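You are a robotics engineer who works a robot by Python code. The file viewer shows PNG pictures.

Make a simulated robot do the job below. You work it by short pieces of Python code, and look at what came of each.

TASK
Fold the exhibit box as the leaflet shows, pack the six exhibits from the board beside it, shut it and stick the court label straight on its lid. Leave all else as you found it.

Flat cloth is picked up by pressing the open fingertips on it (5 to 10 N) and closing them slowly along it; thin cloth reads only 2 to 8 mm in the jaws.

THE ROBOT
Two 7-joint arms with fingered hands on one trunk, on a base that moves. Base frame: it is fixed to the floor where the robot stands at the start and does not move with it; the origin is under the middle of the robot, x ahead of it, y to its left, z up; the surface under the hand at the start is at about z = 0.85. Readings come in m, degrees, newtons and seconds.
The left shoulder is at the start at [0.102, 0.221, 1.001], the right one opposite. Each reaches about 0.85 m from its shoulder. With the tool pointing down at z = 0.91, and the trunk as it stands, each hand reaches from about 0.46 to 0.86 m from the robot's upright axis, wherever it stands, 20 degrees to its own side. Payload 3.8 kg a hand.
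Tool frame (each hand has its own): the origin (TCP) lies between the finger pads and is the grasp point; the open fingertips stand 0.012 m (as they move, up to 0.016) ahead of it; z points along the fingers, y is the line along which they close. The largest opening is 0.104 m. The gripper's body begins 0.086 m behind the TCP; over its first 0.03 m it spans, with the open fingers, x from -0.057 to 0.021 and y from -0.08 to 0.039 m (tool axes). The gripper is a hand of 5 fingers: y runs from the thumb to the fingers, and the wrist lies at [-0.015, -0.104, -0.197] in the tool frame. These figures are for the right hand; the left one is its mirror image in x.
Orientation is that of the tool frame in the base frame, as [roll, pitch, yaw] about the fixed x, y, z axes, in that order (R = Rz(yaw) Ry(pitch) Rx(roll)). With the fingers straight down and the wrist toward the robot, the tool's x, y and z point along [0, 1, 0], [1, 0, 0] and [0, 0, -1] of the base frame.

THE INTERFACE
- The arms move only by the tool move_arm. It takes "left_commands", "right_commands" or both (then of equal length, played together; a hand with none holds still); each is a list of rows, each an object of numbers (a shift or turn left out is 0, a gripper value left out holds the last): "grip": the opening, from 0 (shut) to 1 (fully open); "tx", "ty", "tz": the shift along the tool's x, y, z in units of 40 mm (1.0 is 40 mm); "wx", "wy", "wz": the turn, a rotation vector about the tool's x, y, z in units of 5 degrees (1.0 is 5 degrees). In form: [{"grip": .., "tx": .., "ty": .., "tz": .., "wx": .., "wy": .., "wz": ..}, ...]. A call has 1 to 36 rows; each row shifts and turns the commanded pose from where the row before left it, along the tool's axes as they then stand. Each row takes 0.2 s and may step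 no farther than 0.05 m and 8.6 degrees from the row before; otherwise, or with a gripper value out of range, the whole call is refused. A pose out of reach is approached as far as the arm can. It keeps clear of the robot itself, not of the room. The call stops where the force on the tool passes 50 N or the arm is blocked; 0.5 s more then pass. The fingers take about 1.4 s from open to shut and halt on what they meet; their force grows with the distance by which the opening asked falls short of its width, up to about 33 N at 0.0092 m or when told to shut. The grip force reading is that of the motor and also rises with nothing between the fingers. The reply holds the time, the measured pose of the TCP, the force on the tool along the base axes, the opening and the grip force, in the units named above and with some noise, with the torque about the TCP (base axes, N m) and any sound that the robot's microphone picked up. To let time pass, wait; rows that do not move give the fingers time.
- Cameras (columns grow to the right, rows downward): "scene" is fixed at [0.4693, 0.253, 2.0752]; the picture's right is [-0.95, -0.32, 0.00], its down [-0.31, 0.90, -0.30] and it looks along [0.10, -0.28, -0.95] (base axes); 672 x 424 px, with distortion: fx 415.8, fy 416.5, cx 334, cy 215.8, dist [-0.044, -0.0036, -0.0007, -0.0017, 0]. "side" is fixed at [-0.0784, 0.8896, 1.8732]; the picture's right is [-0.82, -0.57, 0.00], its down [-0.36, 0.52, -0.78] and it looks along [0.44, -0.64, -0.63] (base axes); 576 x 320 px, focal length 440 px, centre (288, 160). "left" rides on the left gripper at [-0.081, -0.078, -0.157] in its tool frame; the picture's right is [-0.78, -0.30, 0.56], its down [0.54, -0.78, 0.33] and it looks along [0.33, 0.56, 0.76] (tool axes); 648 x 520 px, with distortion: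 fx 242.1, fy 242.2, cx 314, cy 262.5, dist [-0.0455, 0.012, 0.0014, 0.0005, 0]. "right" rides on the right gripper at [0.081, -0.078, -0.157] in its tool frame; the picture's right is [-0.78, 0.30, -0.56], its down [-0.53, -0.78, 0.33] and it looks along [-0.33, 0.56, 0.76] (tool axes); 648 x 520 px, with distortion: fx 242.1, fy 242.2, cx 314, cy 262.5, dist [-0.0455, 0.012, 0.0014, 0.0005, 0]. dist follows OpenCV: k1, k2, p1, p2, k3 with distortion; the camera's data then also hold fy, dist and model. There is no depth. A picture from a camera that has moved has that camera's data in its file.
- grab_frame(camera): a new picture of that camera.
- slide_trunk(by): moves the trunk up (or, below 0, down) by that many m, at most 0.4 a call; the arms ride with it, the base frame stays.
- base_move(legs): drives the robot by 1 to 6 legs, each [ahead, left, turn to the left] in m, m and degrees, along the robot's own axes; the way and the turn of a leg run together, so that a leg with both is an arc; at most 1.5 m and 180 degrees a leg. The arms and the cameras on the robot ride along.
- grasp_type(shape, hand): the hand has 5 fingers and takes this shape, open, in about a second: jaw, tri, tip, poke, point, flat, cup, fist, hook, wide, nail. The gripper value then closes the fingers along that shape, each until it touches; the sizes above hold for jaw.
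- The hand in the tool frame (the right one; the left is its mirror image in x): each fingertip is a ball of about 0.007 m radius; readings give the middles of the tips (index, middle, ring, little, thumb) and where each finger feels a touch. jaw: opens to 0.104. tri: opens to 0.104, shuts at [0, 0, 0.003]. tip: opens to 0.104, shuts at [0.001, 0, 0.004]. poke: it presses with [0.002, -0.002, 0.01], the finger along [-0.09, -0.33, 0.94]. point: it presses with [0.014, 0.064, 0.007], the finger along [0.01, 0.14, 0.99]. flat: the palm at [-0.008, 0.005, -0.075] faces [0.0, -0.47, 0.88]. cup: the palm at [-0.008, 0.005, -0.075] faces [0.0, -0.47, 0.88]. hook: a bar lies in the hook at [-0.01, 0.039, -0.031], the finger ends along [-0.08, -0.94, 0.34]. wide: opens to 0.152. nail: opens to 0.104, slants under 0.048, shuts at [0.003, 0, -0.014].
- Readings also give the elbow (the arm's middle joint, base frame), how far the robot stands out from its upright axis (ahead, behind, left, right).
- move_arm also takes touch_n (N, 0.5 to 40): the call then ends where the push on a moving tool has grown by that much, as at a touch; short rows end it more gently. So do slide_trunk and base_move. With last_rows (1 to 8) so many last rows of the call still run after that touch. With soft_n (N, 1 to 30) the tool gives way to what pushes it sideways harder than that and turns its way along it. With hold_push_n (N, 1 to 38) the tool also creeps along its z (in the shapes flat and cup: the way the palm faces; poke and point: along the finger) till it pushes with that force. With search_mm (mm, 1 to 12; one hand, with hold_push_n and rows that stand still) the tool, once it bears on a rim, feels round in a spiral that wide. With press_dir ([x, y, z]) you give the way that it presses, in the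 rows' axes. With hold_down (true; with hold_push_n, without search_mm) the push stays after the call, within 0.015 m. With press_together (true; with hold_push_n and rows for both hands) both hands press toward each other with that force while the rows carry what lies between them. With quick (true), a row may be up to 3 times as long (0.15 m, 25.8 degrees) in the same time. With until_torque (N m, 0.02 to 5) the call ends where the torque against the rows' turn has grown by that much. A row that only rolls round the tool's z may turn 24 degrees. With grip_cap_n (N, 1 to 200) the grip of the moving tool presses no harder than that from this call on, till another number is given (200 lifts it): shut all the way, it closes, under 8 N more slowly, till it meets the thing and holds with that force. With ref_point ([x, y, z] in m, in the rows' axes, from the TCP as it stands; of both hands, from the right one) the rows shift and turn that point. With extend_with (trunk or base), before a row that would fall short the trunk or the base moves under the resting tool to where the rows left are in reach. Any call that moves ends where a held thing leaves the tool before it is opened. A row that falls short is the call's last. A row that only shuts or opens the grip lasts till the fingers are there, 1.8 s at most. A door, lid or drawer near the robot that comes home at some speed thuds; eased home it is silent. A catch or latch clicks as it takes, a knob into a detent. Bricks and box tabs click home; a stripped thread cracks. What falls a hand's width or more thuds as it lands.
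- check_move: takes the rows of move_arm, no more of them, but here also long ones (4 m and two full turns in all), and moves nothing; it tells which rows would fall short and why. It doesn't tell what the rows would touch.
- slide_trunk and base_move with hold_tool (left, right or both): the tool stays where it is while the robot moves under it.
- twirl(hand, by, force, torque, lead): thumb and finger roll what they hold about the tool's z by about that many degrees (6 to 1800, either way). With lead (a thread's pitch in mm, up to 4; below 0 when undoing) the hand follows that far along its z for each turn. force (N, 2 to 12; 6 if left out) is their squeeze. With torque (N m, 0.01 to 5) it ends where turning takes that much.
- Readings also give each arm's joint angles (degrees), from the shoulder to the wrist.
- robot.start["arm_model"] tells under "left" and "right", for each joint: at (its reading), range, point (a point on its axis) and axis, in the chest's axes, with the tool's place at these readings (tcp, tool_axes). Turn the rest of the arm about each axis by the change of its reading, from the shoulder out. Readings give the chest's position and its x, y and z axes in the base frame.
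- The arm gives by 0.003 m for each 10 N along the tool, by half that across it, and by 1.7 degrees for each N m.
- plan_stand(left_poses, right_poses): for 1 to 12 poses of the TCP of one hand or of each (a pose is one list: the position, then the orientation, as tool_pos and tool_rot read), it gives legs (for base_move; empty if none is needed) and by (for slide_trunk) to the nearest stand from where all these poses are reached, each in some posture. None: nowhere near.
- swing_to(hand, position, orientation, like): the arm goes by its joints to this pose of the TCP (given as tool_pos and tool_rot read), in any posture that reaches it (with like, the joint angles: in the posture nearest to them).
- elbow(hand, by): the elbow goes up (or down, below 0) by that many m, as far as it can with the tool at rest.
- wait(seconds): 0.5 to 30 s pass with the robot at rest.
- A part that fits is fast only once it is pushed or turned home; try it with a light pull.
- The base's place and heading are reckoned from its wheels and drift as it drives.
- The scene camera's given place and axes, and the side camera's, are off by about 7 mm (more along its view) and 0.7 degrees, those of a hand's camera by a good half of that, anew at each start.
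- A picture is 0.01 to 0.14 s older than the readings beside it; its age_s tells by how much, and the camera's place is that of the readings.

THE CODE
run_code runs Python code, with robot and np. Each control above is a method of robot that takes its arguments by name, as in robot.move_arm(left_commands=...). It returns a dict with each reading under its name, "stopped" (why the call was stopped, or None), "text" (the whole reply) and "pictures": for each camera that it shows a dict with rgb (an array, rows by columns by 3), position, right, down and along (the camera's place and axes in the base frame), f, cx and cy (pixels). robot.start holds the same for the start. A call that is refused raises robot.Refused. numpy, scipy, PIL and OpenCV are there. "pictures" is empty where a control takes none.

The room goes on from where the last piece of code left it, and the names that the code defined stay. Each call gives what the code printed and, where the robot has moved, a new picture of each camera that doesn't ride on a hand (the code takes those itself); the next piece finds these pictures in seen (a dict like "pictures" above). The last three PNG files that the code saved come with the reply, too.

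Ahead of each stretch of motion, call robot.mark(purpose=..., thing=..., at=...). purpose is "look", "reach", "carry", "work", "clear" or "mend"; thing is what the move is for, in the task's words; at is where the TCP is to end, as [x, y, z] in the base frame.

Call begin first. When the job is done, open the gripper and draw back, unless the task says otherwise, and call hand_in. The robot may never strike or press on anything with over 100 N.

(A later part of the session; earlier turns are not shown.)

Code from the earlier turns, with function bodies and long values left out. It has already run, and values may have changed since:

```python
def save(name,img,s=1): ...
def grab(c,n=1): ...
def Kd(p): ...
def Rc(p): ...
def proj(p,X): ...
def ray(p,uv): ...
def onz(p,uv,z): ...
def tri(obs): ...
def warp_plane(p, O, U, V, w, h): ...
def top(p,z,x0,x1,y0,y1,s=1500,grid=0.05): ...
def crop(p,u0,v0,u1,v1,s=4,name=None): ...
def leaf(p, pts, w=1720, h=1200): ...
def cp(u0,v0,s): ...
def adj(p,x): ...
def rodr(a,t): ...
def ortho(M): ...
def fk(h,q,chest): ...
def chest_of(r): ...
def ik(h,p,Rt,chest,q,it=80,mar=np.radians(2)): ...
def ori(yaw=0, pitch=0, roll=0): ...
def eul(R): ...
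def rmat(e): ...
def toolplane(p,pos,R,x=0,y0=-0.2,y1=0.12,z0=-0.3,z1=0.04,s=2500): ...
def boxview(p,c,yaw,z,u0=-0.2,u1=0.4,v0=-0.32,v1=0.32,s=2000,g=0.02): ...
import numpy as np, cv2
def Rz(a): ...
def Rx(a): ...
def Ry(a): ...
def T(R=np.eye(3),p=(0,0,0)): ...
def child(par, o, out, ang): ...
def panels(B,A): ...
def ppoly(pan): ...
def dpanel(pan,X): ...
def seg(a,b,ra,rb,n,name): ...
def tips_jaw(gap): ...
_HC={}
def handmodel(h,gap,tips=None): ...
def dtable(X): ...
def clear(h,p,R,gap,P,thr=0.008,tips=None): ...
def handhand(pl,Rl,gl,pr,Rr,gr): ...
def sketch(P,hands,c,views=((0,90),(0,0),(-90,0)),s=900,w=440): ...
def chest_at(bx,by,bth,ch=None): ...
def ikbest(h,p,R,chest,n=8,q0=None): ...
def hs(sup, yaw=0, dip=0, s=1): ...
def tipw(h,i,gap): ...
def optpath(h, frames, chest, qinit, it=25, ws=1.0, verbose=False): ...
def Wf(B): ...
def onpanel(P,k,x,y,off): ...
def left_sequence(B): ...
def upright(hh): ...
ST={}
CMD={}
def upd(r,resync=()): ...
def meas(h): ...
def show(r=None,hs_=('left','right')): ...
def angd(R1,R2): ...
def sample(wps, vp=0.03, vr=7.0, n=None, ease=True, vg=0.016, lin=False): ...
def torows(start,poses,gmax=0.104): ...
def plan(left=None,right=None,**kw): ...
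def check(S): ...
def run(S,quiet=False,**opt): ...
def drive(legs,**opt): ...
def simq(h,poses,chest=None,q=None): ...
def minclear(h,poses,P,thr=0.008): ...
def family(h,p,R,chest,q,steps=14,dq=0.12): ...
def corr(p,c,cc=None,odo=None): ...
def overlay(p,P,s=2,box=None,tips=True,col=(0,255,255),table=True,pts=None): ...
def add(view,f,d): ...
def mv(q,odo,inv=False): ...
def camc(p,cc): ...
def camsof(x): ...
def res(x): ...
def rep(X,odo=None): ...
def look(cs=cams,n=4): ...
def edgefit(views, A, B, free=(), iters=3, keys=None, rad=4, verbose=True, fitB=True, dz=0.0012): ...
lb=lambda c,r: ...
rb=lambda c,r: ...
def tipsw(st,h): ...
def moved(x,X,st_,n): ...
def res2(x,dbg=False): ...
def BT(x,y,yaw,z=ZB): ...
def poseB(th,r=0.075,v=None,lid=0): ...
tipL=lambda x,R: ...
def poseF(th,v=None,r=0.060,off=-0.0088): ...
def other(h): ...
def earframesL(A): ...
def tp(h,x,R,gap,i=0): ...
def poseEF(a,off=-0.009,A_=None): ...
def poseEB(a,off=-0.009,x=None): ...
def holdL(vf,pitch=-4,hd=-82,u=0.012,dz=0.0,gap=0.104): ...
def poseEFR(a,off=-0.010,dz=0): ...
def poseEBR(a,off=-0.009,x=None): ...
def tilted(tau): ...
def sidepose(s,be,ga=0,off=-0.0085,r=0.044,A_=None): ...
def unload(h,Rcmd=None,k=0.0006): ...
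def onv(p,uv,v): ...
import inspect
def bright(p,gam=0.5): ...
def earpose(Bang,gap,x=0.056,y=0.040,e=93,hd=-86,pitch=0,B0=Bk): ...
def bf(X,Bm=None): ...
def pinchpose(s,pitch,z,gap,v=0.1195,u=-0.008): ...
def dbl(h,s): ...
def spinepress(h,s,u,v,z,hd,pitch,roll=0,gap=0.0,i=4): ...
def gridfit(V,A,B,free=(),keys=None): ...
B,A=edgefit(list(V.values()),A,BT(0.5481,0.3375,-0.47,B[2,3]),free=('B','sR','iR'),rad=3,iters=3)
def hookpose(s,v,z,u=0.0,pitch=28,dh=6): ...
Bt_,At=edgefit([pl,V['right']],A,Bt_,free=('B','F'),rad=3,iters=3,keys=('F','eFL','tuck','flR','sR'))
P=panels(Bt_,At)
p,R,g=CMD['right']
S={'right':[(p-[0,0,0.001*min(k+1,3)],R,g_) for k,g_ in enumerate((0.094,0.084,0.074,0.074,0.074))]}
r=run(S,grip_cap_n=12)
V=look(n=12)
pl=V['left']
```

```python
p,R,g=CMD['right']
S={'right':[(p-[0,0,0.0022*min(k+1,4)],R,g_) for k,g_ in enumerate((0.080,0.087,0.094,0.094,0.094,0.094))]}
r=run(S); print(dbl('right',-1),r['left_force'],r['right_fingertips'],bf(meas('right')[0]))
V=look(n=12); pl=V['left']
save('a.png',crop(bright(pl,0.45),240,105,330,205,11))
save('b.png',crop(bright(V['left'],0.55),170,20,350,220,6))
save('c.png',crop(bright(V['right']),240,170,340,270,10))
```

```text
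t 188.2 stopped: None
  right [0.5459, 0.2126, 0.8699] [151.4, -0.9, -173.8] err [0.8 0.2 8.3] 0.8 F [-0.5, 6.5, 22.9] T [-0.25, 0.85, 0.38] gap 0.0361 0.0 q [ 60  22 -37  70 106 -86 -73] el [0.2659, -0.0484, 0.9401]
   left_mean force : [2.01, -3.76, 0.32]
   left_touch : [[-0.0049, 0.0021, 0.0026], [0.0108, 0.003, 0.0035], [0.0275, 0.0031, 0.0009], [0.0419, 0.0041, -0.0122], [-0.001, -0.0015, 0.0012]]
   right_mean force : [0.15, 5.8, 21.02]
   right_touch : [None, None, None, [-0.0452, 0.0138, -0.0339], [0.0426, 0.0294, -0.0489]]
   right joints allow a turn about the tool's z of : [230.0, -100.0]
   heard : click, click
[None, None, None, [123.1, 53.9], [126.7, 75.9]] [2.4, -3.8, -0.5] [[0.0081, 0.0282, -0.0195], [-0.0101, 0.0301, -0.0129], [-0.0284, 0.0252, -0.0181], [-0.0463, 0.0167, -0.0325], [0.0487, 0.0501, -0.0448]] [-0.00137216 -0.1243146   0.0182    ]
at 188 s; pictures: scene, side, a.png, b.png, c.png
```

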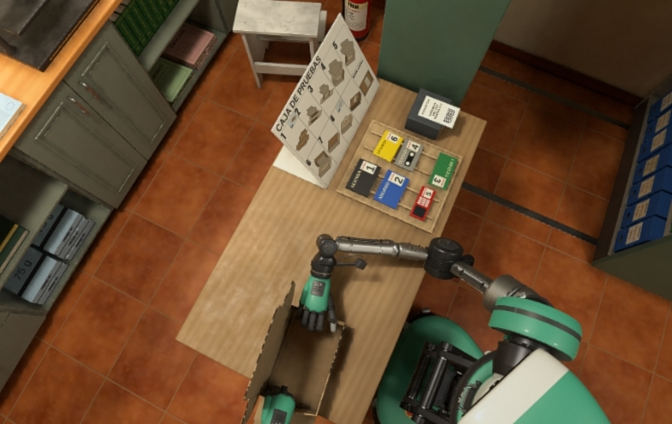

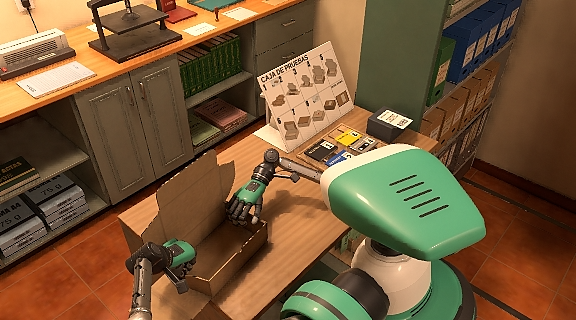

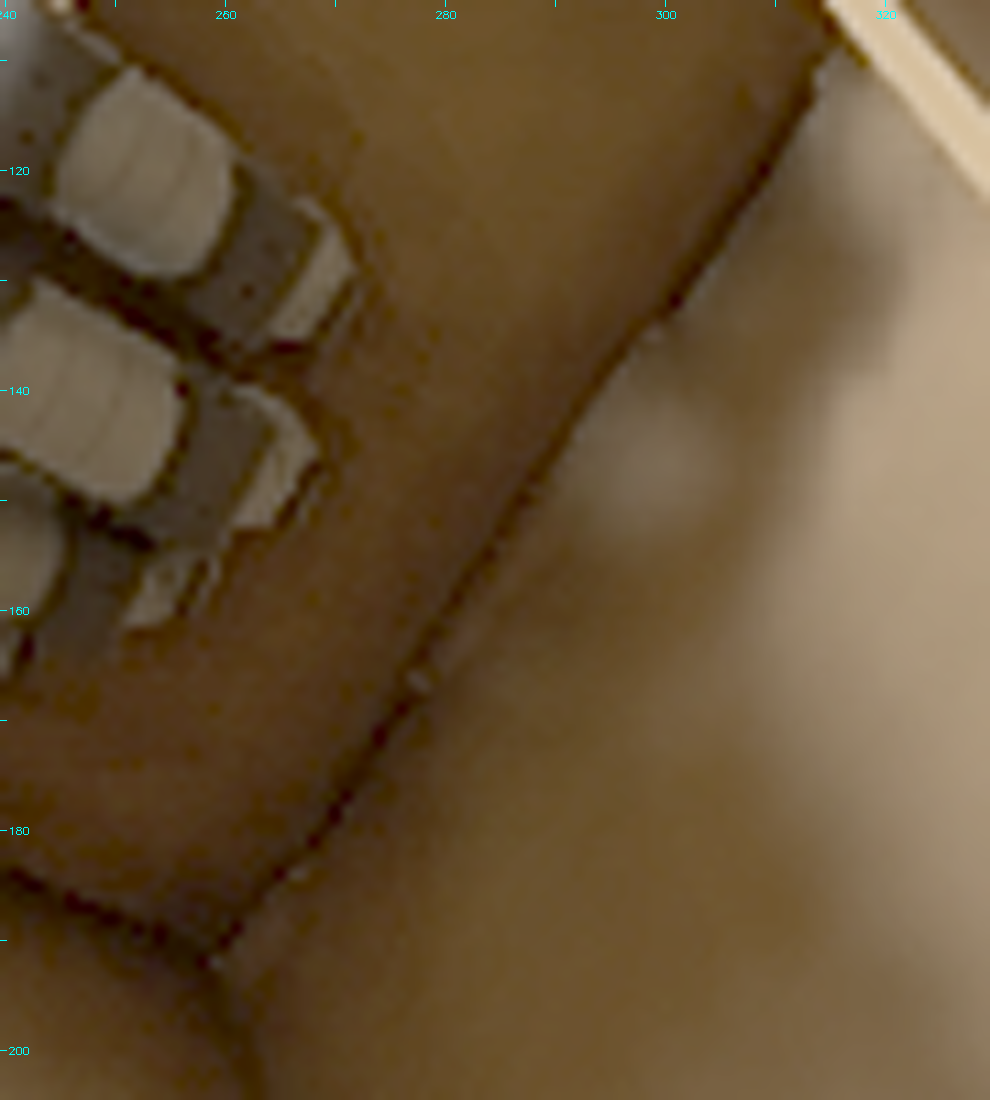

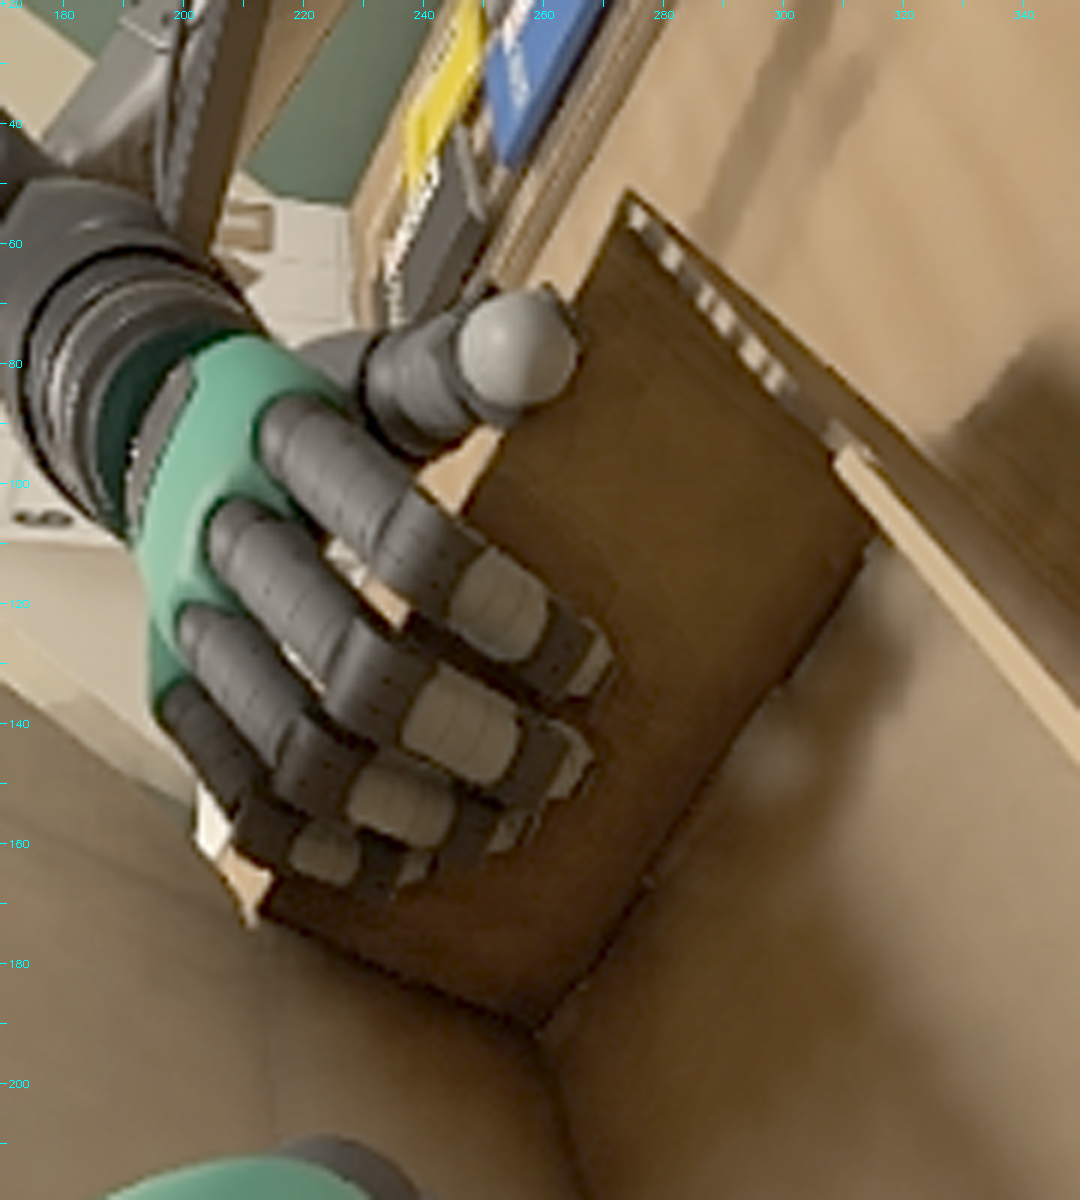

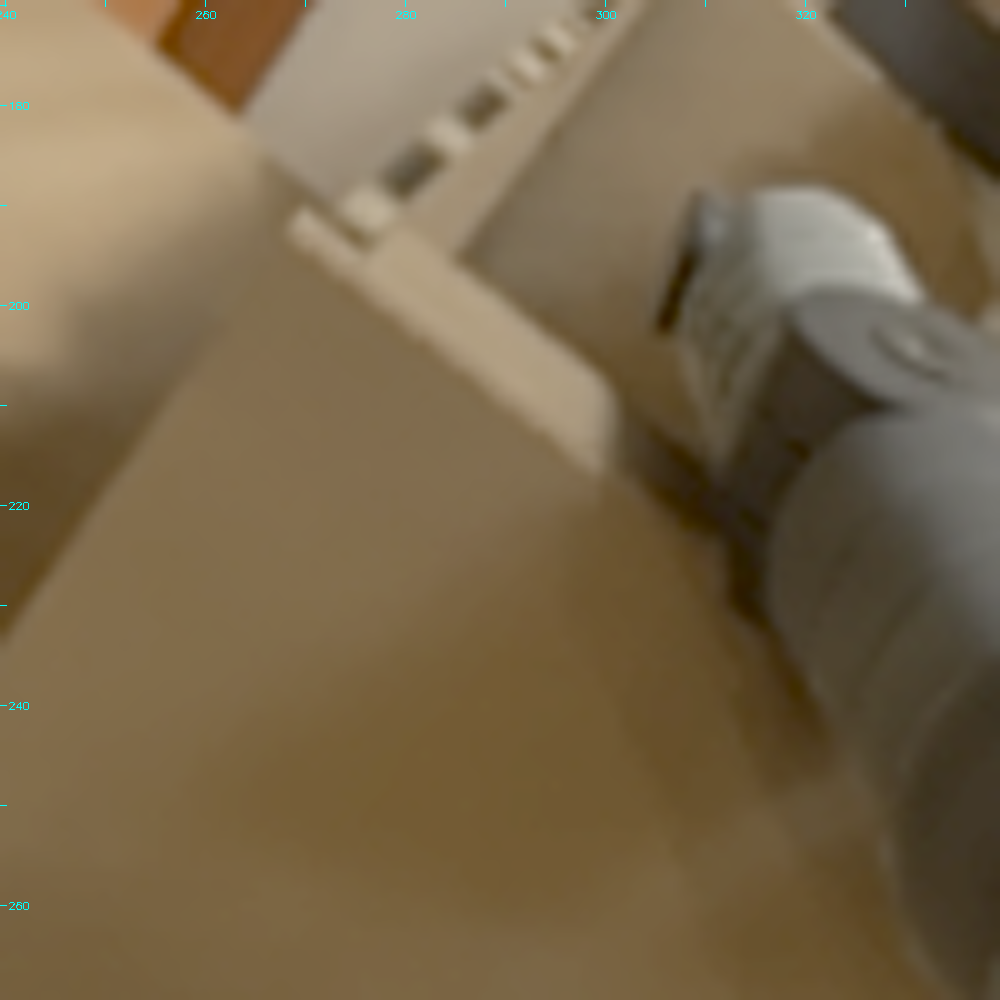

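```python
B,A=edgefit(list(V.values()),A,Bt_,free=('B','F','eFL'),rad=3,iters=3); W=Wf(B); Rb=B[:3,:3]
print(A)
def hookmodel(h):
    S=[]
    J={'index':[(0.010,0.022,-0.082),(0.010,0.057,-0.048),(0.008,0.051,-0.024),(0.0076,0.0322,-0.017)],
       'middle':[(-0.010,0.026,-0.082),(-0.010,0.064,-0.046),(-0.010,0.056,-0.017),(-0.0102,0.0371,-0.0103)],
       'ring':[(-0.029,0.022,-0.084),(-0.029,0.059,-0.049),(-0.0295,0.052,-0.021),(-0.0297,0.0339,-0.0139)],
       'little':[(-0.046,0.016,-0.088),(-0.046,0.046,-0.058),(-0.0465,0.042,-0.034),(-0.0467,0.0254,-0.0274)]}
    for nm,(m,p,d,t) in J.items():
        m,p,d,t=map(np.array,(m,p,d,t))
        S+=seg(m,p,0.011,0.0095,6,nm+'1')+seg(p,d,0.0095,0.0085,4,nm+'2')[1:]+seg(d,t,0.0085,0.007,4,nm+'3')[1:]+seg(t+(t-d)*0.25,t,0.005,0.005,1,nm+'3')
        S+=seg(m+[0,-0.003,-0.008],(m[0]*0.75-0.004,-0.045,-0.122),0.013,0.017,6,'palm')
    S+=seg((0.0494,0.0493,-0.0432),(0.044,0.026,-0.055),0.008,0.0105,4,'thumb')+seg((0.044,0.026,-0.055),(0.036,0.0,-0.07),0.0105,0.012,4,'thumb')[1:]+seg((0.036,0.0,-0.07),(0.02,-0.03,-0.09),0.013,0.017,4,'thumb')[1:]
    S+=seg((-0.015,-0.06,-0.139),(-0.015,-0.104,-0.197),0.036,0.05,4,'wrist')
    S+=seg((0.02,-0.078,-0.16),(0.085,-0.082,-0.163),0.008,0.008,5,'cam')+seg((0.085,-0.082,-0.163),(0.085,-0.082,-0.163),0.022,0.022,1,'cam')
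    return np.array([s[0] for s in S])*([-1,1,1] if h=='left' else 1),np.array([s[1] for s in S]),np.array([s[2] for s in S])
for h in('left','right'): _HC[h,0.999]=hookmodel(h)
HK=0.999   # pseudo gap that selects the hook model
print(clear('right',*meas('right'),HK,panels(B,A),0.003))
ch=chest_of(ST); q0=np.radians(ST['left_joint angles'])
print([ (j['range']) for j in robot.start['arm_model']['left']['joints']] if 'joints' in robot.start['arm_model']['left'] else robot.start['arm_model']['left'])
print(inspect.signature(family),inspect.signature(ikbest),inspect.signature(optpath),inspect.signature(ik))
for dh in (6,0,-8):
    p,R,g=hookpose(1,0.126,0.015,dh=dh)
    print(dh,simq('left',sample([tuple(CMD['left']),(p,R,0)]))[-1])
```

```text
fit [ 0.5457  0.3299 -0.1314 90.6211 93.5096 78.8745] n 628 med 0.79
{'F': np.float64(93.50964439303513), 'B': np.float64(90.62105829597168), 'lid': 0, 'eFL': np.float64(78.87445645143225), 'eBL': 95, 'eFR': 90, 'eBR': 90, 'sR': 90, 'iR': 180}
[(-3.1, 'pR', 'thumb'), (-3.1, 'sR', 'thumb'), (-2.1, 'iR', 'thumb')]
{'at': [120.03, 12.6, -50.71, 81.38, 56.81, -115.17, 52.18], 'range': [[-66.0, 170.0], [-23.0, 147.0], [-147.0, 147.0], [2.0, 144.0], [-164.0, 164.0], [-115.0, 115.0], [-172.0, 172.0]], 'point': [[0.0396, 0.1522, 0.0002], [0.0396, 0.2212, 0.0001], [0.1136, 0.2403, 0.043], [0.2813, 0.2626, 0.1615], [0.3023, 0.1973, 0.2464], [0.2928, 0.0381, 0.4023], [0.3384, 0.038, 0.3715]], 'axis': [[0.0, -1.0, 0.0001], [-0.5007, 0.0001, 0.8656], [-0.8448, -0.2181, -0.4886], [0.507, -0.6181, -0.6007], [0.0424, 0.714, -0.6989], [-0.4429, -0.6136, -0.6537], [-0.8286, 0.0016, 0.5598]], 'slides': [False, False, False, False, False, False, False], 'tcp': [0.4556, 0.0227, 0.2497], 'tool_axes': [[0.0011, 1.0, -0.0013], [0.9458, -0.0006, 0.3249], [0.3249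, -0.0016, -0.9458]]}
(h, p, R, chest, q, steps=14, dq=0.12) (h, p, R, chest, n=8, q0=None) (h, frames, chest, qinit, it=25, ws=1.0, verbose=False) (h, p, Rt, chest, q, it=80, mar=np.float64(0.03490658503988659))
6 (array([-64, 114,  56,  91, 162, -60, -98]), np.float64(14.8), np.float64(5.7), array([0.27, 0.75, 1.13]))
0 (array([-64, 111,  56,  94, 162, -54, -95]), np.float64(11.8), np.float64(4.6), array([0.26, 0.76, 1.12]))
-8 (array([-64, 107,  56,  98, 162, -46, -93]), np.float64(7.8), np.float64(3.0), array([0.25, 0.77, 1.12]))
at 188 s; pictures: none, as the robot has not moved
```

```python
def hookpath(s,be,ga,R,r=0.042,u=0.0,gap=0.0015):
    h='left' if s>0 else 'right'; n='L' if s>0 else 'R'
    P=panels(B,{'s'+n:be,'i'+n:ga}); M=P['i'+n][0]; nrm=M[:3,2]
    X,rad,nm=_HC[h,0.999]; sel=np.array([k[:-1] in('index','middle','ring') and k[-1] in '123' for k in nm])&(X[:,1]>0.028)
    Y=X[sel]@R.T; d=Y@nrm+rad[sel]; w=np.exp((d-d.max())/0.004); w/=w.sum()
    c=w@Y; c=c+nrm*(d.max()-c@nrm)
    tgt=onpanel(P,'i'+n,r,-s*u,-gap)
    return (tgt-c,R,HK)
KEY=[(0,0,-62,44,0.036),(15,0,-62,44,0.04),(30,0,-64,42,0.042),(45,0,-68,40,0.042),(60,0,-72,36,0.042),(75,0,-77,32,0.042),(90,0,-82,28,0.042),(90,25,-86,24,0.042),(90,50,-90,20,0.042),(90,75,-92,18,0.042),(90,100,-92,18,0.042),(90,125,-94,22,0.036),(90,150,-96,26,0.028),(90,172,-96,28,0.026)]
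path=[]
for be,ga,hd,pitch,rr in KEY:
    ps=hookpath(1,be,ga,Rb@ori(hd,pitch),rr,u=0.008 if ga>0 else 0.02); path.append(ps)
    P=panels(B,dict(A,sL=be,iL=ga,eBL=90,eFL=90 if be>75 else 79))
    print(be,ga,np.round(bf(ps[0]),3),[c for c in clear('left',*ps,P,0.006) if not(c[1]=='iL' and c[0]>-1)][:5])
for k in (0,-1):
    sol=ikbest('left',path[k][0],path[k][1],ch); print(k,sol if not isinstance(sol,list) else sol[:3])
```

```text
0 0 [ 0.014  0.224 -0.089] [(-5.4, 'iL', 'palm')]
15 0 [ 0.013  0.241 -0.059] []
30 0 [ 0.013  0.244 -0.026] []
45 0 [0.012 0.234 0.004] []
60 0 [0.01  0.218 0.032] []
75 0 [0.008 0.196 0.056] []
90 0 [0.007 0.173 0.072] []
90 25 [-0.005  0.156  0.085] []
90 50 [-0.005  0.133  0.085] []
90 75 [-0.005  0.114  0.075] []
90 100 [-0.006  0.104  0.058] []
90 125 [-0.004  0.109  0.038] []
90 150 [ 0.004  0.097 -0.001] [(-10.9, 'sL', 'thumb'), (-10.6, 'eFL', 'thumb'), (-8.7, 'iL', 'thumb'), (-2.8, 'iL', 'index1'), (-2.8, 'pL', 'index1')]
90 172 [ 0.005  0.089 -0.032] [(-13.5, 'sL', 'palm'), (-12.8, 'iL', 'palm'), (-12.7, 'table', 'middle3'), (-11.7, 'eBL', 'palm'), (-11.0, 'table', 'ring3')]
0 (np.float64(20.0), array([ 0.26882412,  1.0972954 , -0.41739165,  1.36959301, -0.35294459,
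        0.94854546,  1.21493478]), np.float64(1.297828956698599e-05), np.float64(0.0006561372502013508), array([[0.0968274 , 0.44239846, 1.10630308],
       [0.10493283, 0.5109208 , 1.10630039],
       [0.11747188, 0.58794151, 1.06640298],
       [0.17335996, 0.75892067, 0.96488708],
       [0.26892436, 0.77418596, 0.91441414],
       [0.47448825, 0.74878854, 0.83172099],
       [0.49988436, 0.70073693, 0.82311341]]), np.float64(60.65234846621147))
-1 (np.float64(20.0), array([ 0.77997763,  0.79425821, -0.540049  ,  1.38761402,  2.03176194,
       -1.38371697, -1.40819963]), np.float64(9.42497272882814e-05), np.float64(0.005391607956846705), array([[0.0968274 , 0.44239846, 1.10630308],
       [0.10492409, 0.51092182, 1.10625414],
       [0.146445  , 0.568875  , 1.05527706],
       [0.26866176, 0.69032816, 0.9413691 ],
       [0.37637547, 0.67654084, 0.93037967],
       [0.58578036, 0.60120187, 0.94498543],
       [0.580465  , 0.55161452, 0.92172921]]), np.float64(35.71885744996562))
at 188 s; pictures: none, as the robot has not moved
```

```python
def leftpath(KEY):
    path=[hookpath(1,be,ga,Rb@ori(hd,pitch,roll),rr,u=0.008 if ga>0 else 0.015) for be,ga,hd,pitch,roll,rr in KEY]
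    return path+[hookpose(1,0.112,0.032,pitch=26,dh=6)[:2]+(HK,),hookpose(1,0.120,0.028)[:2]+(HK,),hookpose(1,0.126,0.012)[:2]+(HK,)]
KEY=[(-8,0,-66,50,0,0.048),(15,0,-66,46,0,0.044),(30,0,-68,42,0,0.042),(45,0,-72,40,0,0.042),(60,0,-76,36,0,0.042),(75,0,-80,32,0,0.042),(90,0,-84,28,0,0.042),(90,25,-87,24,0,0.042),(90,50,-90,21,0,0.042),(90,75,-92,20,0,0.042),(90,100,-93,20,0,0.042),(90,125,-94,22,0,0.036)]
path=leftpath(KEY)
for qs in ([45,45,-31,80,116,-79,-81],[45,45,-31,80,-64,79,99]):
    o=simq('left',sample(path[::-1],vp=0.02),q=np.radians(qs))
    for x in o[::3]+[o[-1]]: print(x)
    print()
for k,(be,ga,*_) in enumerate(KEY[:3]):
    print(be,np.round(bf(path[k][0]),3),clear('left',*path[k],panels(B,dict(A,sL=max(be,0),iL=ga)),0.012)[:6])
```

```text
(array([ 46,  51, -27,  83, 120, -83, -77]), np.float64(0.1), np.float64(0.0), array([0.26, 0.71, 0.96]))
(array([ 51,  54, -30,  93, 114, -80, -63]), np.float64(0.0), np.float64(0.0), array([0.27, 0.72, 0.98]))
(array([ 45,  61, -22,  94, 121, -78, -64]), np.float64(0.0), np.float64(0.0), array([0.24, 0.75, 1.  ]))
(array([ 29,  65, -13,  89, 132, -72, -76]), np.float64(0.0), np.float64(0.0), array([0.2 , 0.76, 0.99]))
(array([ 16,  62,  -5,  84, 139, -69, -87]), np.float64(0.0), np.float64(0.0), array([0.18, 0.76, 0.97]))
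(array([ 11,  55,  -3,  78, 141, -67, -96]), np.float64(0.0), np.float64(0.0), array([0.16, 0.74, 0.94]))
(array([  15,   47,   -6,   69,  141,  -71, -105]), np.float64(0.0), np.float64(0.0), array([0.17, 0.72, 0.91]))
(array([  15,   46,   -7,   67,  140,  -71, -106]), np.float64(0.0), np.float64(0.0), array([0.17, 0.71, 0.9 ]))

(array([ 46,  51, -27,  83, -60,  83, 103]), np.float64(0.1), np.float64(0.0), array([0.26, 0.71, 0.96]))
(array([ 51,  54, -30,  93, -66,  80, 117]), np.float64(0.0), np.float64(0.0), array([0.27, 0.72, 0.98]))
(array([ 45,  61, -22,  94, -59,  78, 116]), np.float64(0.0), np.float64(0.0), array([0.24, 0.75, 1.  ]))
(array([ 29,  65, -13,  89, -48,  72, 104]), np.float64(0.0), np.float64(0.0), array([0.2 , 0.76, 0.99]))
(array([ 16,  63,  -5,  84, -41,  69,  93]), np.float64(0.0), np.float64(0.0), array([0.18, 0.76, 0.97]))
(array([ 11,  55,  -3,  78, -39,  67,  84]), np.float64(0.0), np.float64(0.0), array([0.16, 0.74, 0.94]))
(array([ 15,  47,  -6,  69, -39,  71,  75]), np.float64(0.0), np.float64(0.0), array([0.17, 0.72, 0.91]))
(array([ 15,  46,  -7,  67, -40,  71,  74]), np.float64(0.0), np.float64(0.0), array([0.17, 0.71, 0.9 ]))

-8 [ 0.009  0.224 -0.105] []
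15 [ 0.008  0.244 -0.059] [(0.5, 'iL', 'middle1'), (3.4, 'iL', 'index1'), (5.3, 'iL', 'ring1'), (8.0, 'iL', 'middle2'), (9.5, 'iL', 'index2'), (9.8, 'iL', 'thumb')]
30 [ 0.007  0.244 -0.027] [(0.5, 'iL', 'middle1'), (2.6, 'iL', 'index1'), (5.4, 'iL', 'thumb'), (6.5, 'iL', 'middle2'), (7.5, 'iL', 'index2'), (7.7, 'iL', 'ring1')]
at 188 s; pictures: none, as the robot has not moved
```

```python
g_=lambda w,g=0.104:(w[0],w[1],g)+tuple(w[3:])
pL,RL=meas('left')
out1=[(pL+[0,0,0.002],RL,0.03),(pL+Rb@[-0.008,0.008,0.05],Rb@ori(-84,3,8),0.04),(W(0.0,0.20,0.105),Rb@ori(-76,18),0.04),(W(0.0,0.32,0.05),Rb@ori(-68,36),0.04)]
out2=[(W(0.005,0.345,-0.04),Rb@ori(-66,46),0.04),(W(0.008,0.315,-0.103),Rb@ori(-66,50),0.04)]
S=plan(left=out1+out2+[g_(w,0.04) for w in path],vp=0.03)
check(S)
for x in simq('left',S['left'])[::4]: print(x)
P=panels(B,dict(A,sL=-1,eBL=85))
print(minclear('left',plan(left=out1)['left'],P,0.012))
```

```text
check 33 rows: left hand would fall short: row 11, 12, 13, 14, 15, 16, 17 (row 11: joint 5 at its end (1 is at the shoulder); short by 0.018 m and 3.0 degrees; another posture of the arm reaches the last pose; with extend_with the robot looks for a place from which the rows are in reach)
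left fingertips at the last pose, as now bent (base frame): [[0.54, 0.447, 0.864], [0.555, 0.444, 0.864], [0.572, 0.443, 0.866], [0.588, 0.448, 0.878], [0.546, 0.458, 0.86]]
(array([-46, 118,  45, 102, 135, -42, -75]), np.float64(0.0), np.float64(0.0), array([0.28, 0.74, 1.18]))
(array([-38, 113,  45, 102, 140, -50, -66]), np.float64(0.0), np.float64(0.0), array([0.25, 0.76, 1.18]))
(array([-41,  93,  45,  91, 155, -62, -84]), np.float64(0.0), np.float64(0.0), array([0.18, 0.79, 1.11]))
(array([  14,   73,  -10,   70,  157,  -75, -100]), np.float64(0.1), np.float64(0.0), array([0.17, 0.78, 1.02]))
(array([  27,   53,  -18,   47,  151,  -85, -113]), np.float64(0.0), np.float64(0.0), array([0.21, 0.73, 0.94]))
(array([  15,   56,  -16,   72,  152,  -66, -108]), np.float64(0.0), np.float64(0.0), array([0.17, 0.74, 0.94]))
(array([ 26,  71, -19,  87, 145, -66, -87]), np.float64(0.1), np.float64(0.0), array([0.19, 0.78, 1.01]))
(array([ 55,  60, -34,  94, 121, -77, -63]), np.float64(0.0), np.float64(0.0), array([0.26, 0.74, 1.01]))
(array([ 49,  55, -35,  82, 125, -80, -80]), np.float64(0.0), np.float64(0.0), array([0.26, 0.72, 0.98]))
[(0.7, 0, 'eBL', 'ring_tip'), (1.0, 0, 'eBL', 'middle_tip'), (1.3, 0, 'eBL', 'little_tip'), (1.8, 0, 'eBL', 'thumb'), (2.3, 0, 'eBL', 'index_tip'), (2.4, 0, 'eBL', 'thumb_tip'), (3.1, 0, 'eBL', 'little'), (3.8, 0, 'eBL', 'ring'), (4.2, 0, 'eBL', 'middle'), (5.0, 0, 'eBL', 'index'), (8.7, 0, 'B', 'little_tip'), (9.6, 0, 'B', 'little'), (10.5, 0, 'lid', 'little'), (10.9, 0, 'flL', 'little'), (10.9, 3, 'lid', 'little_tip'), (12.0, 3, 'flL', 'little_tip')]
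at 188 s; pictures: scene, side
```

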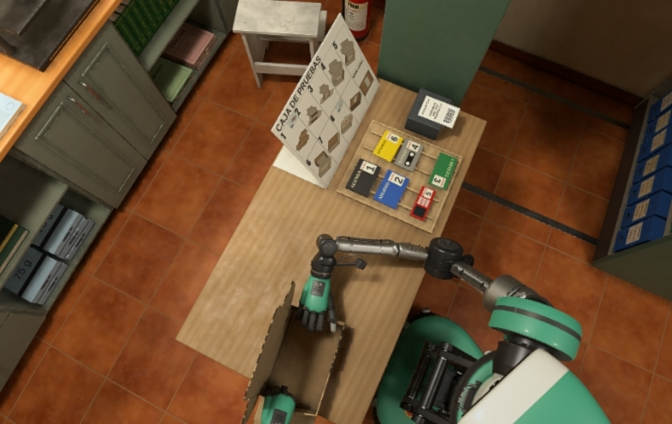

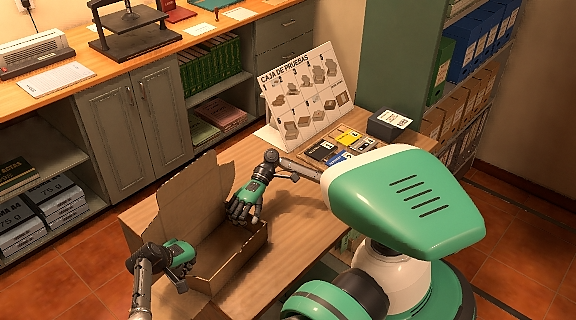

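```python
for (h1,p1),(h2,p2),(h3,p3),(h4,p4) in [((-72,10),(-58,20),(-52,34),(-55,46)),((-76,6),(-66,12),(-58,26),(-58,44)),((-70,14),(-50,26),(-46,40),(-52,48))]:
    o1=out1[:2]+[(W(0.0,0.20,0.10),Rb@ori(h1,p1),0.04),(W(0.0,0.31,0.045),Rb@ori(h2,p2),0.04)]
    o2=[(W(0.0,0.335,-0.04),Rb@ori(h3,p3),0.04),(W(0.004,0.312,-0.103),Rb@ori(h4,p4),0.04)]
    KEY[0]=(-8,0,-60,49,0,0.048); KEY[1]=(15,0,-63,46,0,0.044); path=leftpath(KEY)
    S=plan(left=o1+o2+[g_(w,0.04) for w in path],vp=0.03)
    check(S)
```

```text
check 32 rows: every row is in reach
left fingertips at the last pose, as now bent (base frame): [[0.54, 0.447, 0.864], [0.556, 0.444, 0.864], [0.573, 0.443, 0.866], [0.588, 0.448, 0.878], [0.546, 0.458, 0.86]]
check 33 rows: left hand would fall short: row 14, 15, 16, 17, 18 (row 14: joint 1, 5 at its end (1 is at the shoulder); short by 0.01 m and 2.0 degrees; another posture of the arm reaches the last pose; with extend_with the robot looks for a place from which the rows are in reach)
left fingertips at the last pose, as now bent (base frame): [[0.54, 0.447, 0.864], [0.555, 0.445, 0.864], [0.572, 0.444, 0.866], [0.588, 0.448, 0.878], [0.546, 0.458, 0.86]]
check 32 rows: every row is in reach
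left fingertips at the last pose, as now bent (base frame): [[0.54, 0.447, 0.864], [0.556, 0.444, 0.864], [0.573, 0.443, 0.866], [0.588, 0.448, 0.877], [0.546, 0.458, 0.86]]
at 188 s; pictures: scene, side
```

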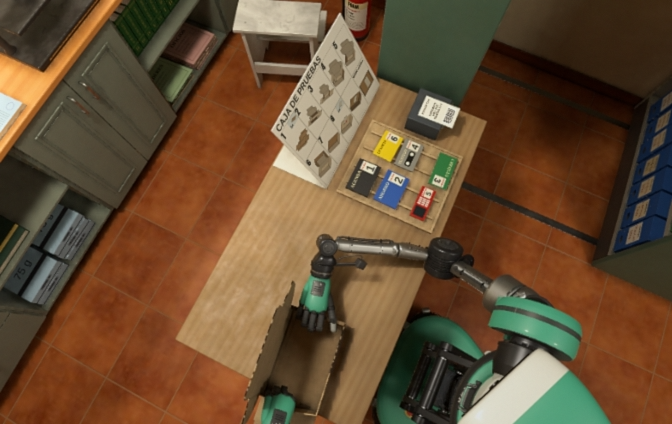

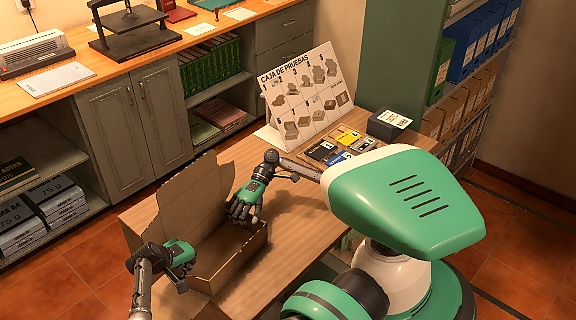

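```python
o1=out1[:2]+[(W(0.0,0.20,0.10),Rb@ori(-72,10),0.04),(W(0.0,0.325,0.045),Rb@ori(-58,20),0.04)]
o2=[(W(0.0,0.348,-0.04),Rb@ori(-52,34),0.104),(W(0.004,0.318,-0.108),Rb@ori(-55,46),0.104)]
P=panels(B,dict(A,sL=-1,eBL=85))
tst=sample([g_(w,HK) for w in [o1[-1]]+o2+[path[0]]],vp=0.01)
print(minclear('left',tst,P,0.015))
S=plan(left=o1,vp=0.035); 
print(minclear('left',S['left'][2:],P,0.012))
robot.mark(purpose='reach',thing='left side wall of the exhibit box',at=[float(x) for x in path[0][0]])
r=run(S); print(r['right_force'])
if not r['stopped']:
    r=robot.grasp_type(shape='hook',hand='left'); ST.clear(); upd(r,('left',)); CMD['left'][2]=0.104; show(r); print(r['left_fingertips'])
V=look(n=8)
A.update(eBL=85,sL=-1)
Bt_,At=edgefit(list(V.values()),A,B,free=('B','F','eFL','eBL','sL'),rad=5,iters=4)
save('a.png',overlay(bright(V['left'],0.7),panels(Bt_,At),2))
save('b.png',overlay(bright(V['side']),panels(Bt_,At),5,(100,130,300,320)))
```

```text
[(13.0, 27, 'iL', 'palm')]
[(9.7, 0, 'B', 'little_tip'), (10.5, 0, 'B', 'little'), (10.5, 0, 'lid', 'little'), (10.6, 0, 'lid', 'little_tip')]
t 191.7 stopped: None
  left [0.5492, 0.6534, 0.8979] [159.8, 0.0, 31.2] err [ 2.7 -1.5  1.2] 0.7 F [-0.9, 0.9, -0.4] T [-0.02, 0.03, -0.04] gap 0.0404 0.1 q [-31  84  37  92 139 -57 -73] el [0.1497, 0.8008, 1.0774]
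   right_touch : [None, None, None, None, [0.0442, 0.0276, -0.0472]]
   left joints allow a turn about the tool's z of : [120.0, -240.0]
[0.7, 1.7, 25.7]
t 193.3 stopped: None
  left [0.5488, 0.6528, 0.8974] [159.8, 0.0, 31.2] err [0. 0. 0.] 0.0 F [-0.1, -0.6, -0.2] T [-0.02, -0.02, -0.02] gap 0.0399 0.1 q [-31  84  37  92 139 -57 -73] el [0.1482, 0.797, 1.0801]
  right [0.5468, 0.2119, 0.8704] [151.2, -1.3, -174.7] err [ 1.7 -0.5  8.8] 0.7 F [-0.6, 1.0, 24.9] T [-0.12, 1.0, -0.07] gap 0.036 0.0 q [ 60  22 -36  70 106 -86 -72] el [0.2634, -0.0452, 0.9427]
   right_touch : [None, None, None, None, [0.0432, 0.028, -0.0462]]
[[-0.008, 0.0348, -0.0147], [0.0112, 0.0408, -0.0078], [0.0282, 0.033, -0.0137], [0.0469, 0.0239, -0.0293], [-0.0486, 0.049, -0.0426]]
fit [ 0.5519  0.3265 -2.3754 90.8273 91.9885 78.4308 80.6705 -1.608 ] n 711 med 0.94
at 193 s; pictures: scene, side, a.png, b.png
```

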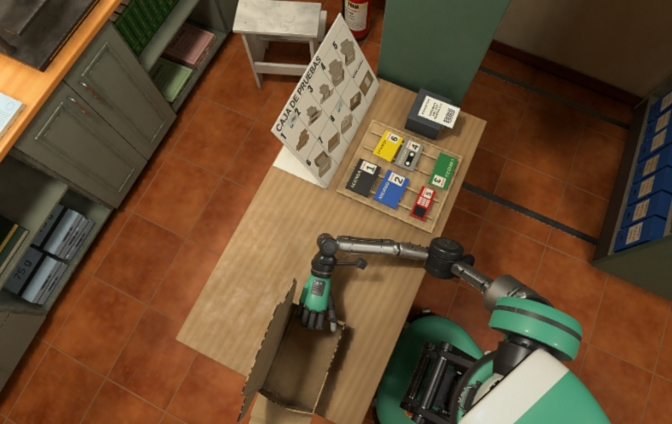

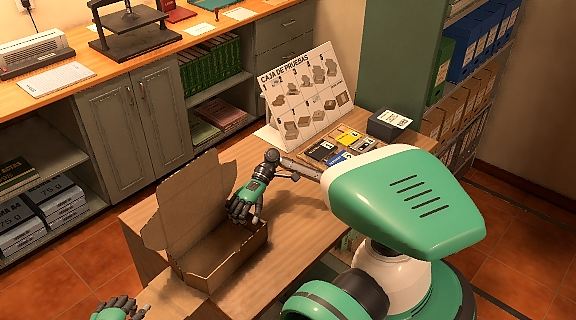

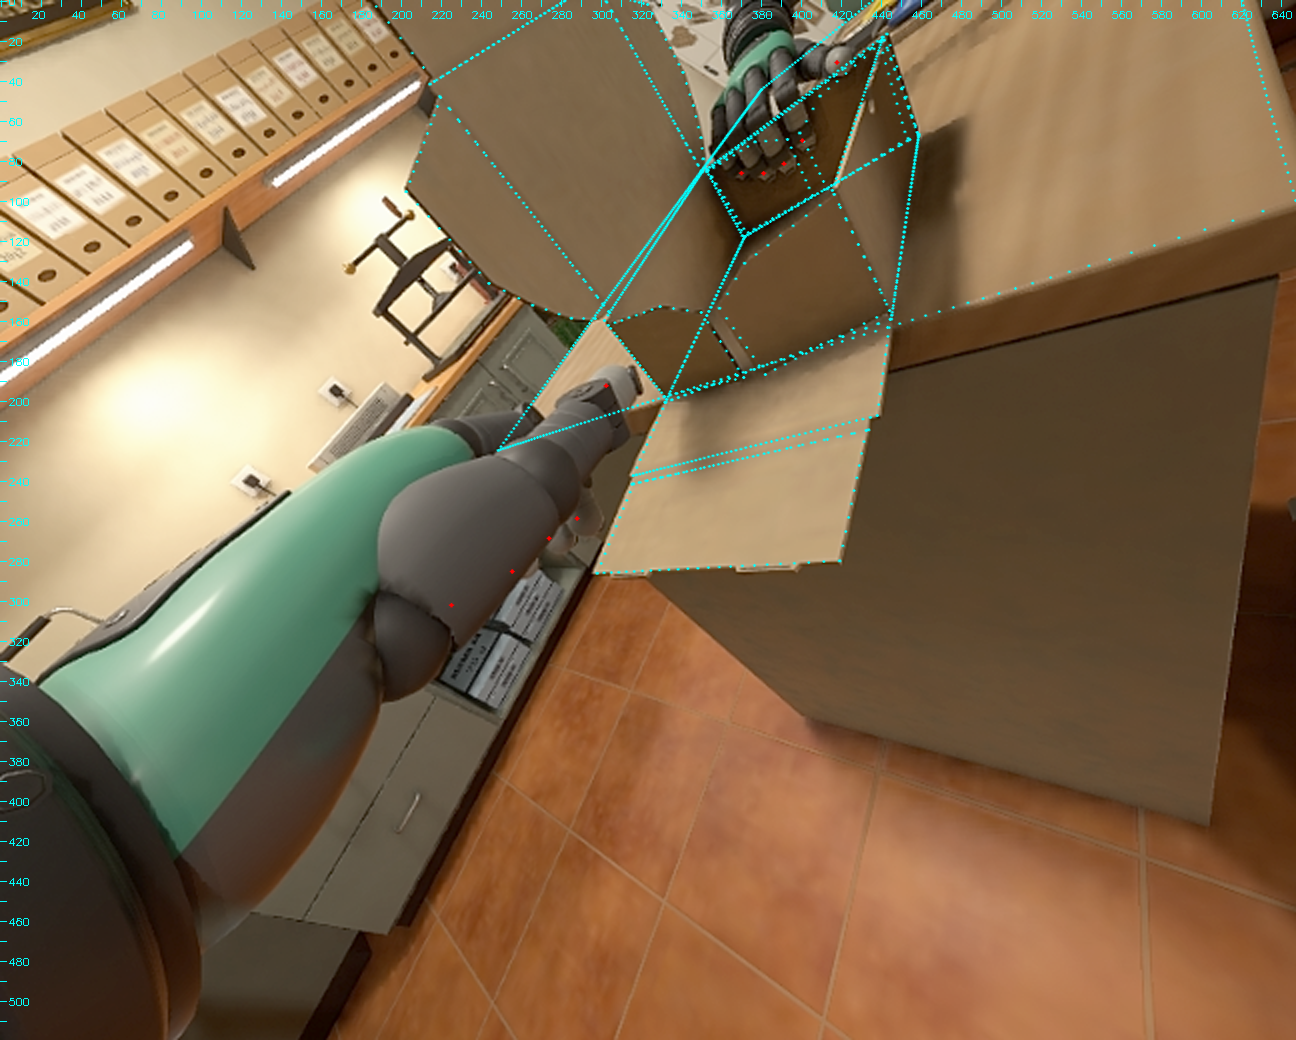

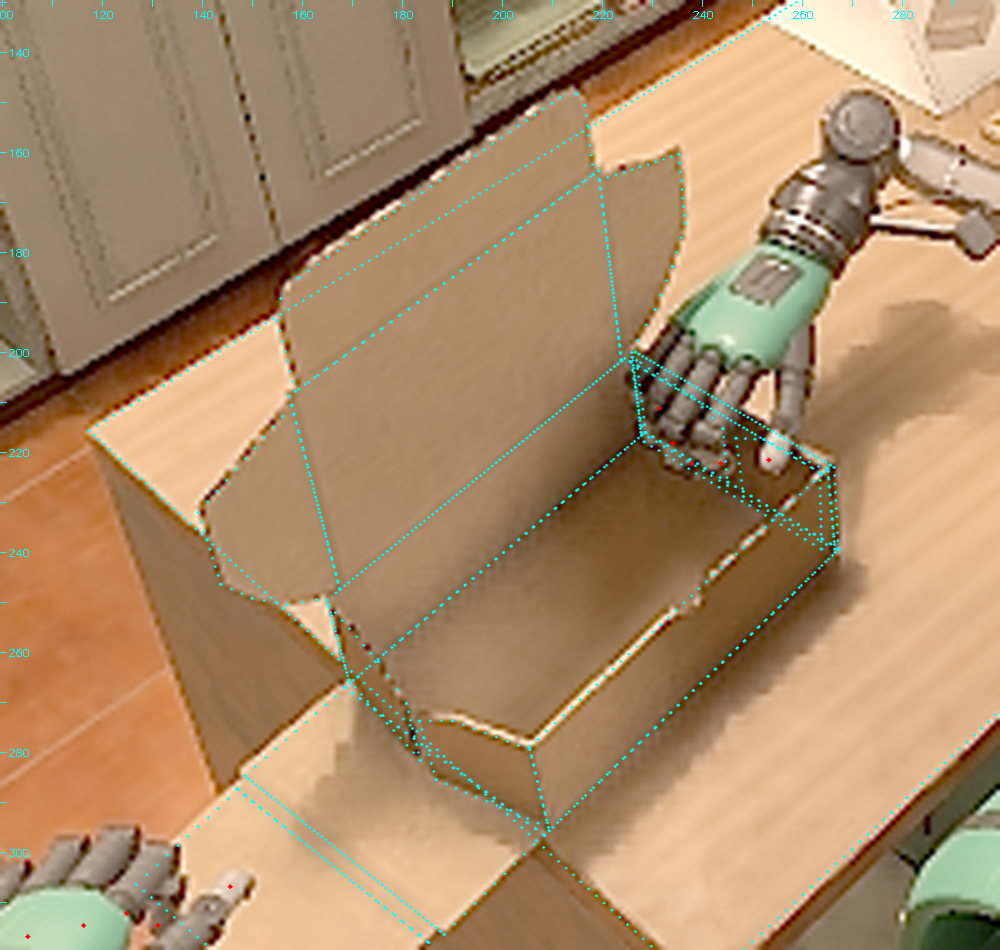

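```python
B,A=Bt_,At; W=Wf(B); Rb=B[:3,:3]
path=leftpath(KEY)
o2=[(W(0.0,0.350,-0.04),Rb@ori(-52,34),0.104),(W(0.004,0.320,-0.108),Rb@ori(-55,46),0.104)]
P=panels(B,A)
S=plan(left=o2+[g_(path[0])],vp=0.03)
print(minclear('left',[g_(w,HK) for w in S['left']],P,0.015))
Sall=plan(left=o2+[g_(w) for w in path],vp=0.03); c=check(Sall)
if 'every row' in c['text']:
    r=run(S)
    S=plan(left=[g_(w) for w in path[1:5]],vp=0.012)
    robot.mark(purpose='work',thing='left side wall of the exhibit box',at=[float(x) for x in path[6][0]])
    r=run(S,touch_n=6); print(r['right_force'])
    V=look(n=6)
    A.update(sL=60,eBL=86,eFL=86)
    Bt_,At=edgefit(list(V.values()),A,B,free=('B','F','eFL','eBL','sL','iL'),rad=6,iters=4)
    save('a.png',overlay(bright(V['left'],0.7),panels(Bt_,At),2))
    save('b.png',overlay(bright(V['side']),panels(Bt_,At),5,(100,130,300,320)))
```

```text
[(11.5, 10, 'iL', 'palm'), (14.1, 10, 'iL', 'middle1')]
check 23 rows: every row is in reach
left fingertips at the last pose, as now bent (base frame): [[0.546, 0.43, 0.891], [0.564, 0.42, 0.887], [0.582, 0.426, 0.889], [0.603, 0.439, 0.898], [0.506, 0.436, 0.922]]
t 197.1 stopped: None
  left [0.5725, 0.5514, 0.7436] [130.8, 0.1, 27.9] err [ 0.4  1.6 -2.2] 0.4 F [-0.5, 0.0, -0.8] T [-0.01, -0.02, -0.01] gap 0.0399 0.1 q [  15   43   -4   69  136  -67 -103] el [0.1725, 0.6992, 0.8931]
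   right_touch : [None, None, None, None, [0.0428, 0.0282, -0.0471]]
   left joints allow a turn about the tool's z of : [90.0, -80.0]
t 203.6 stopped: None
  left [0.5661, 0.5453, 0.882] [143.9, 0.1, 12.0] err [ 0.7 -0.2 -1.6] 0.4 F [0.5, 0.8, -2.0] T [-0.09, 0.04, 0.01] gap 0.0399 0.1 q [ 29  60 -11  81 131 -75 -81] el [0.2117, 0.7476, 0.9701]
   left_touch : [None, [0.0081, 0.0726, -0.0408], None, None, None]
   right_touch : [None, None, None, None, [0.043, 0.0282, -0.047]]
   left joints allow a turn about the tool's z of : [100.0, -60.0]
[-0.3, -3.8, 23.3]
fit [ 0.5515  0.313  -2.0536 86.7248 85.7831 76.1853 78.1972 49.8256  8.9127] n 598 med 1.1
at 204 s; pictures: scene, side, a.png, b.png
```

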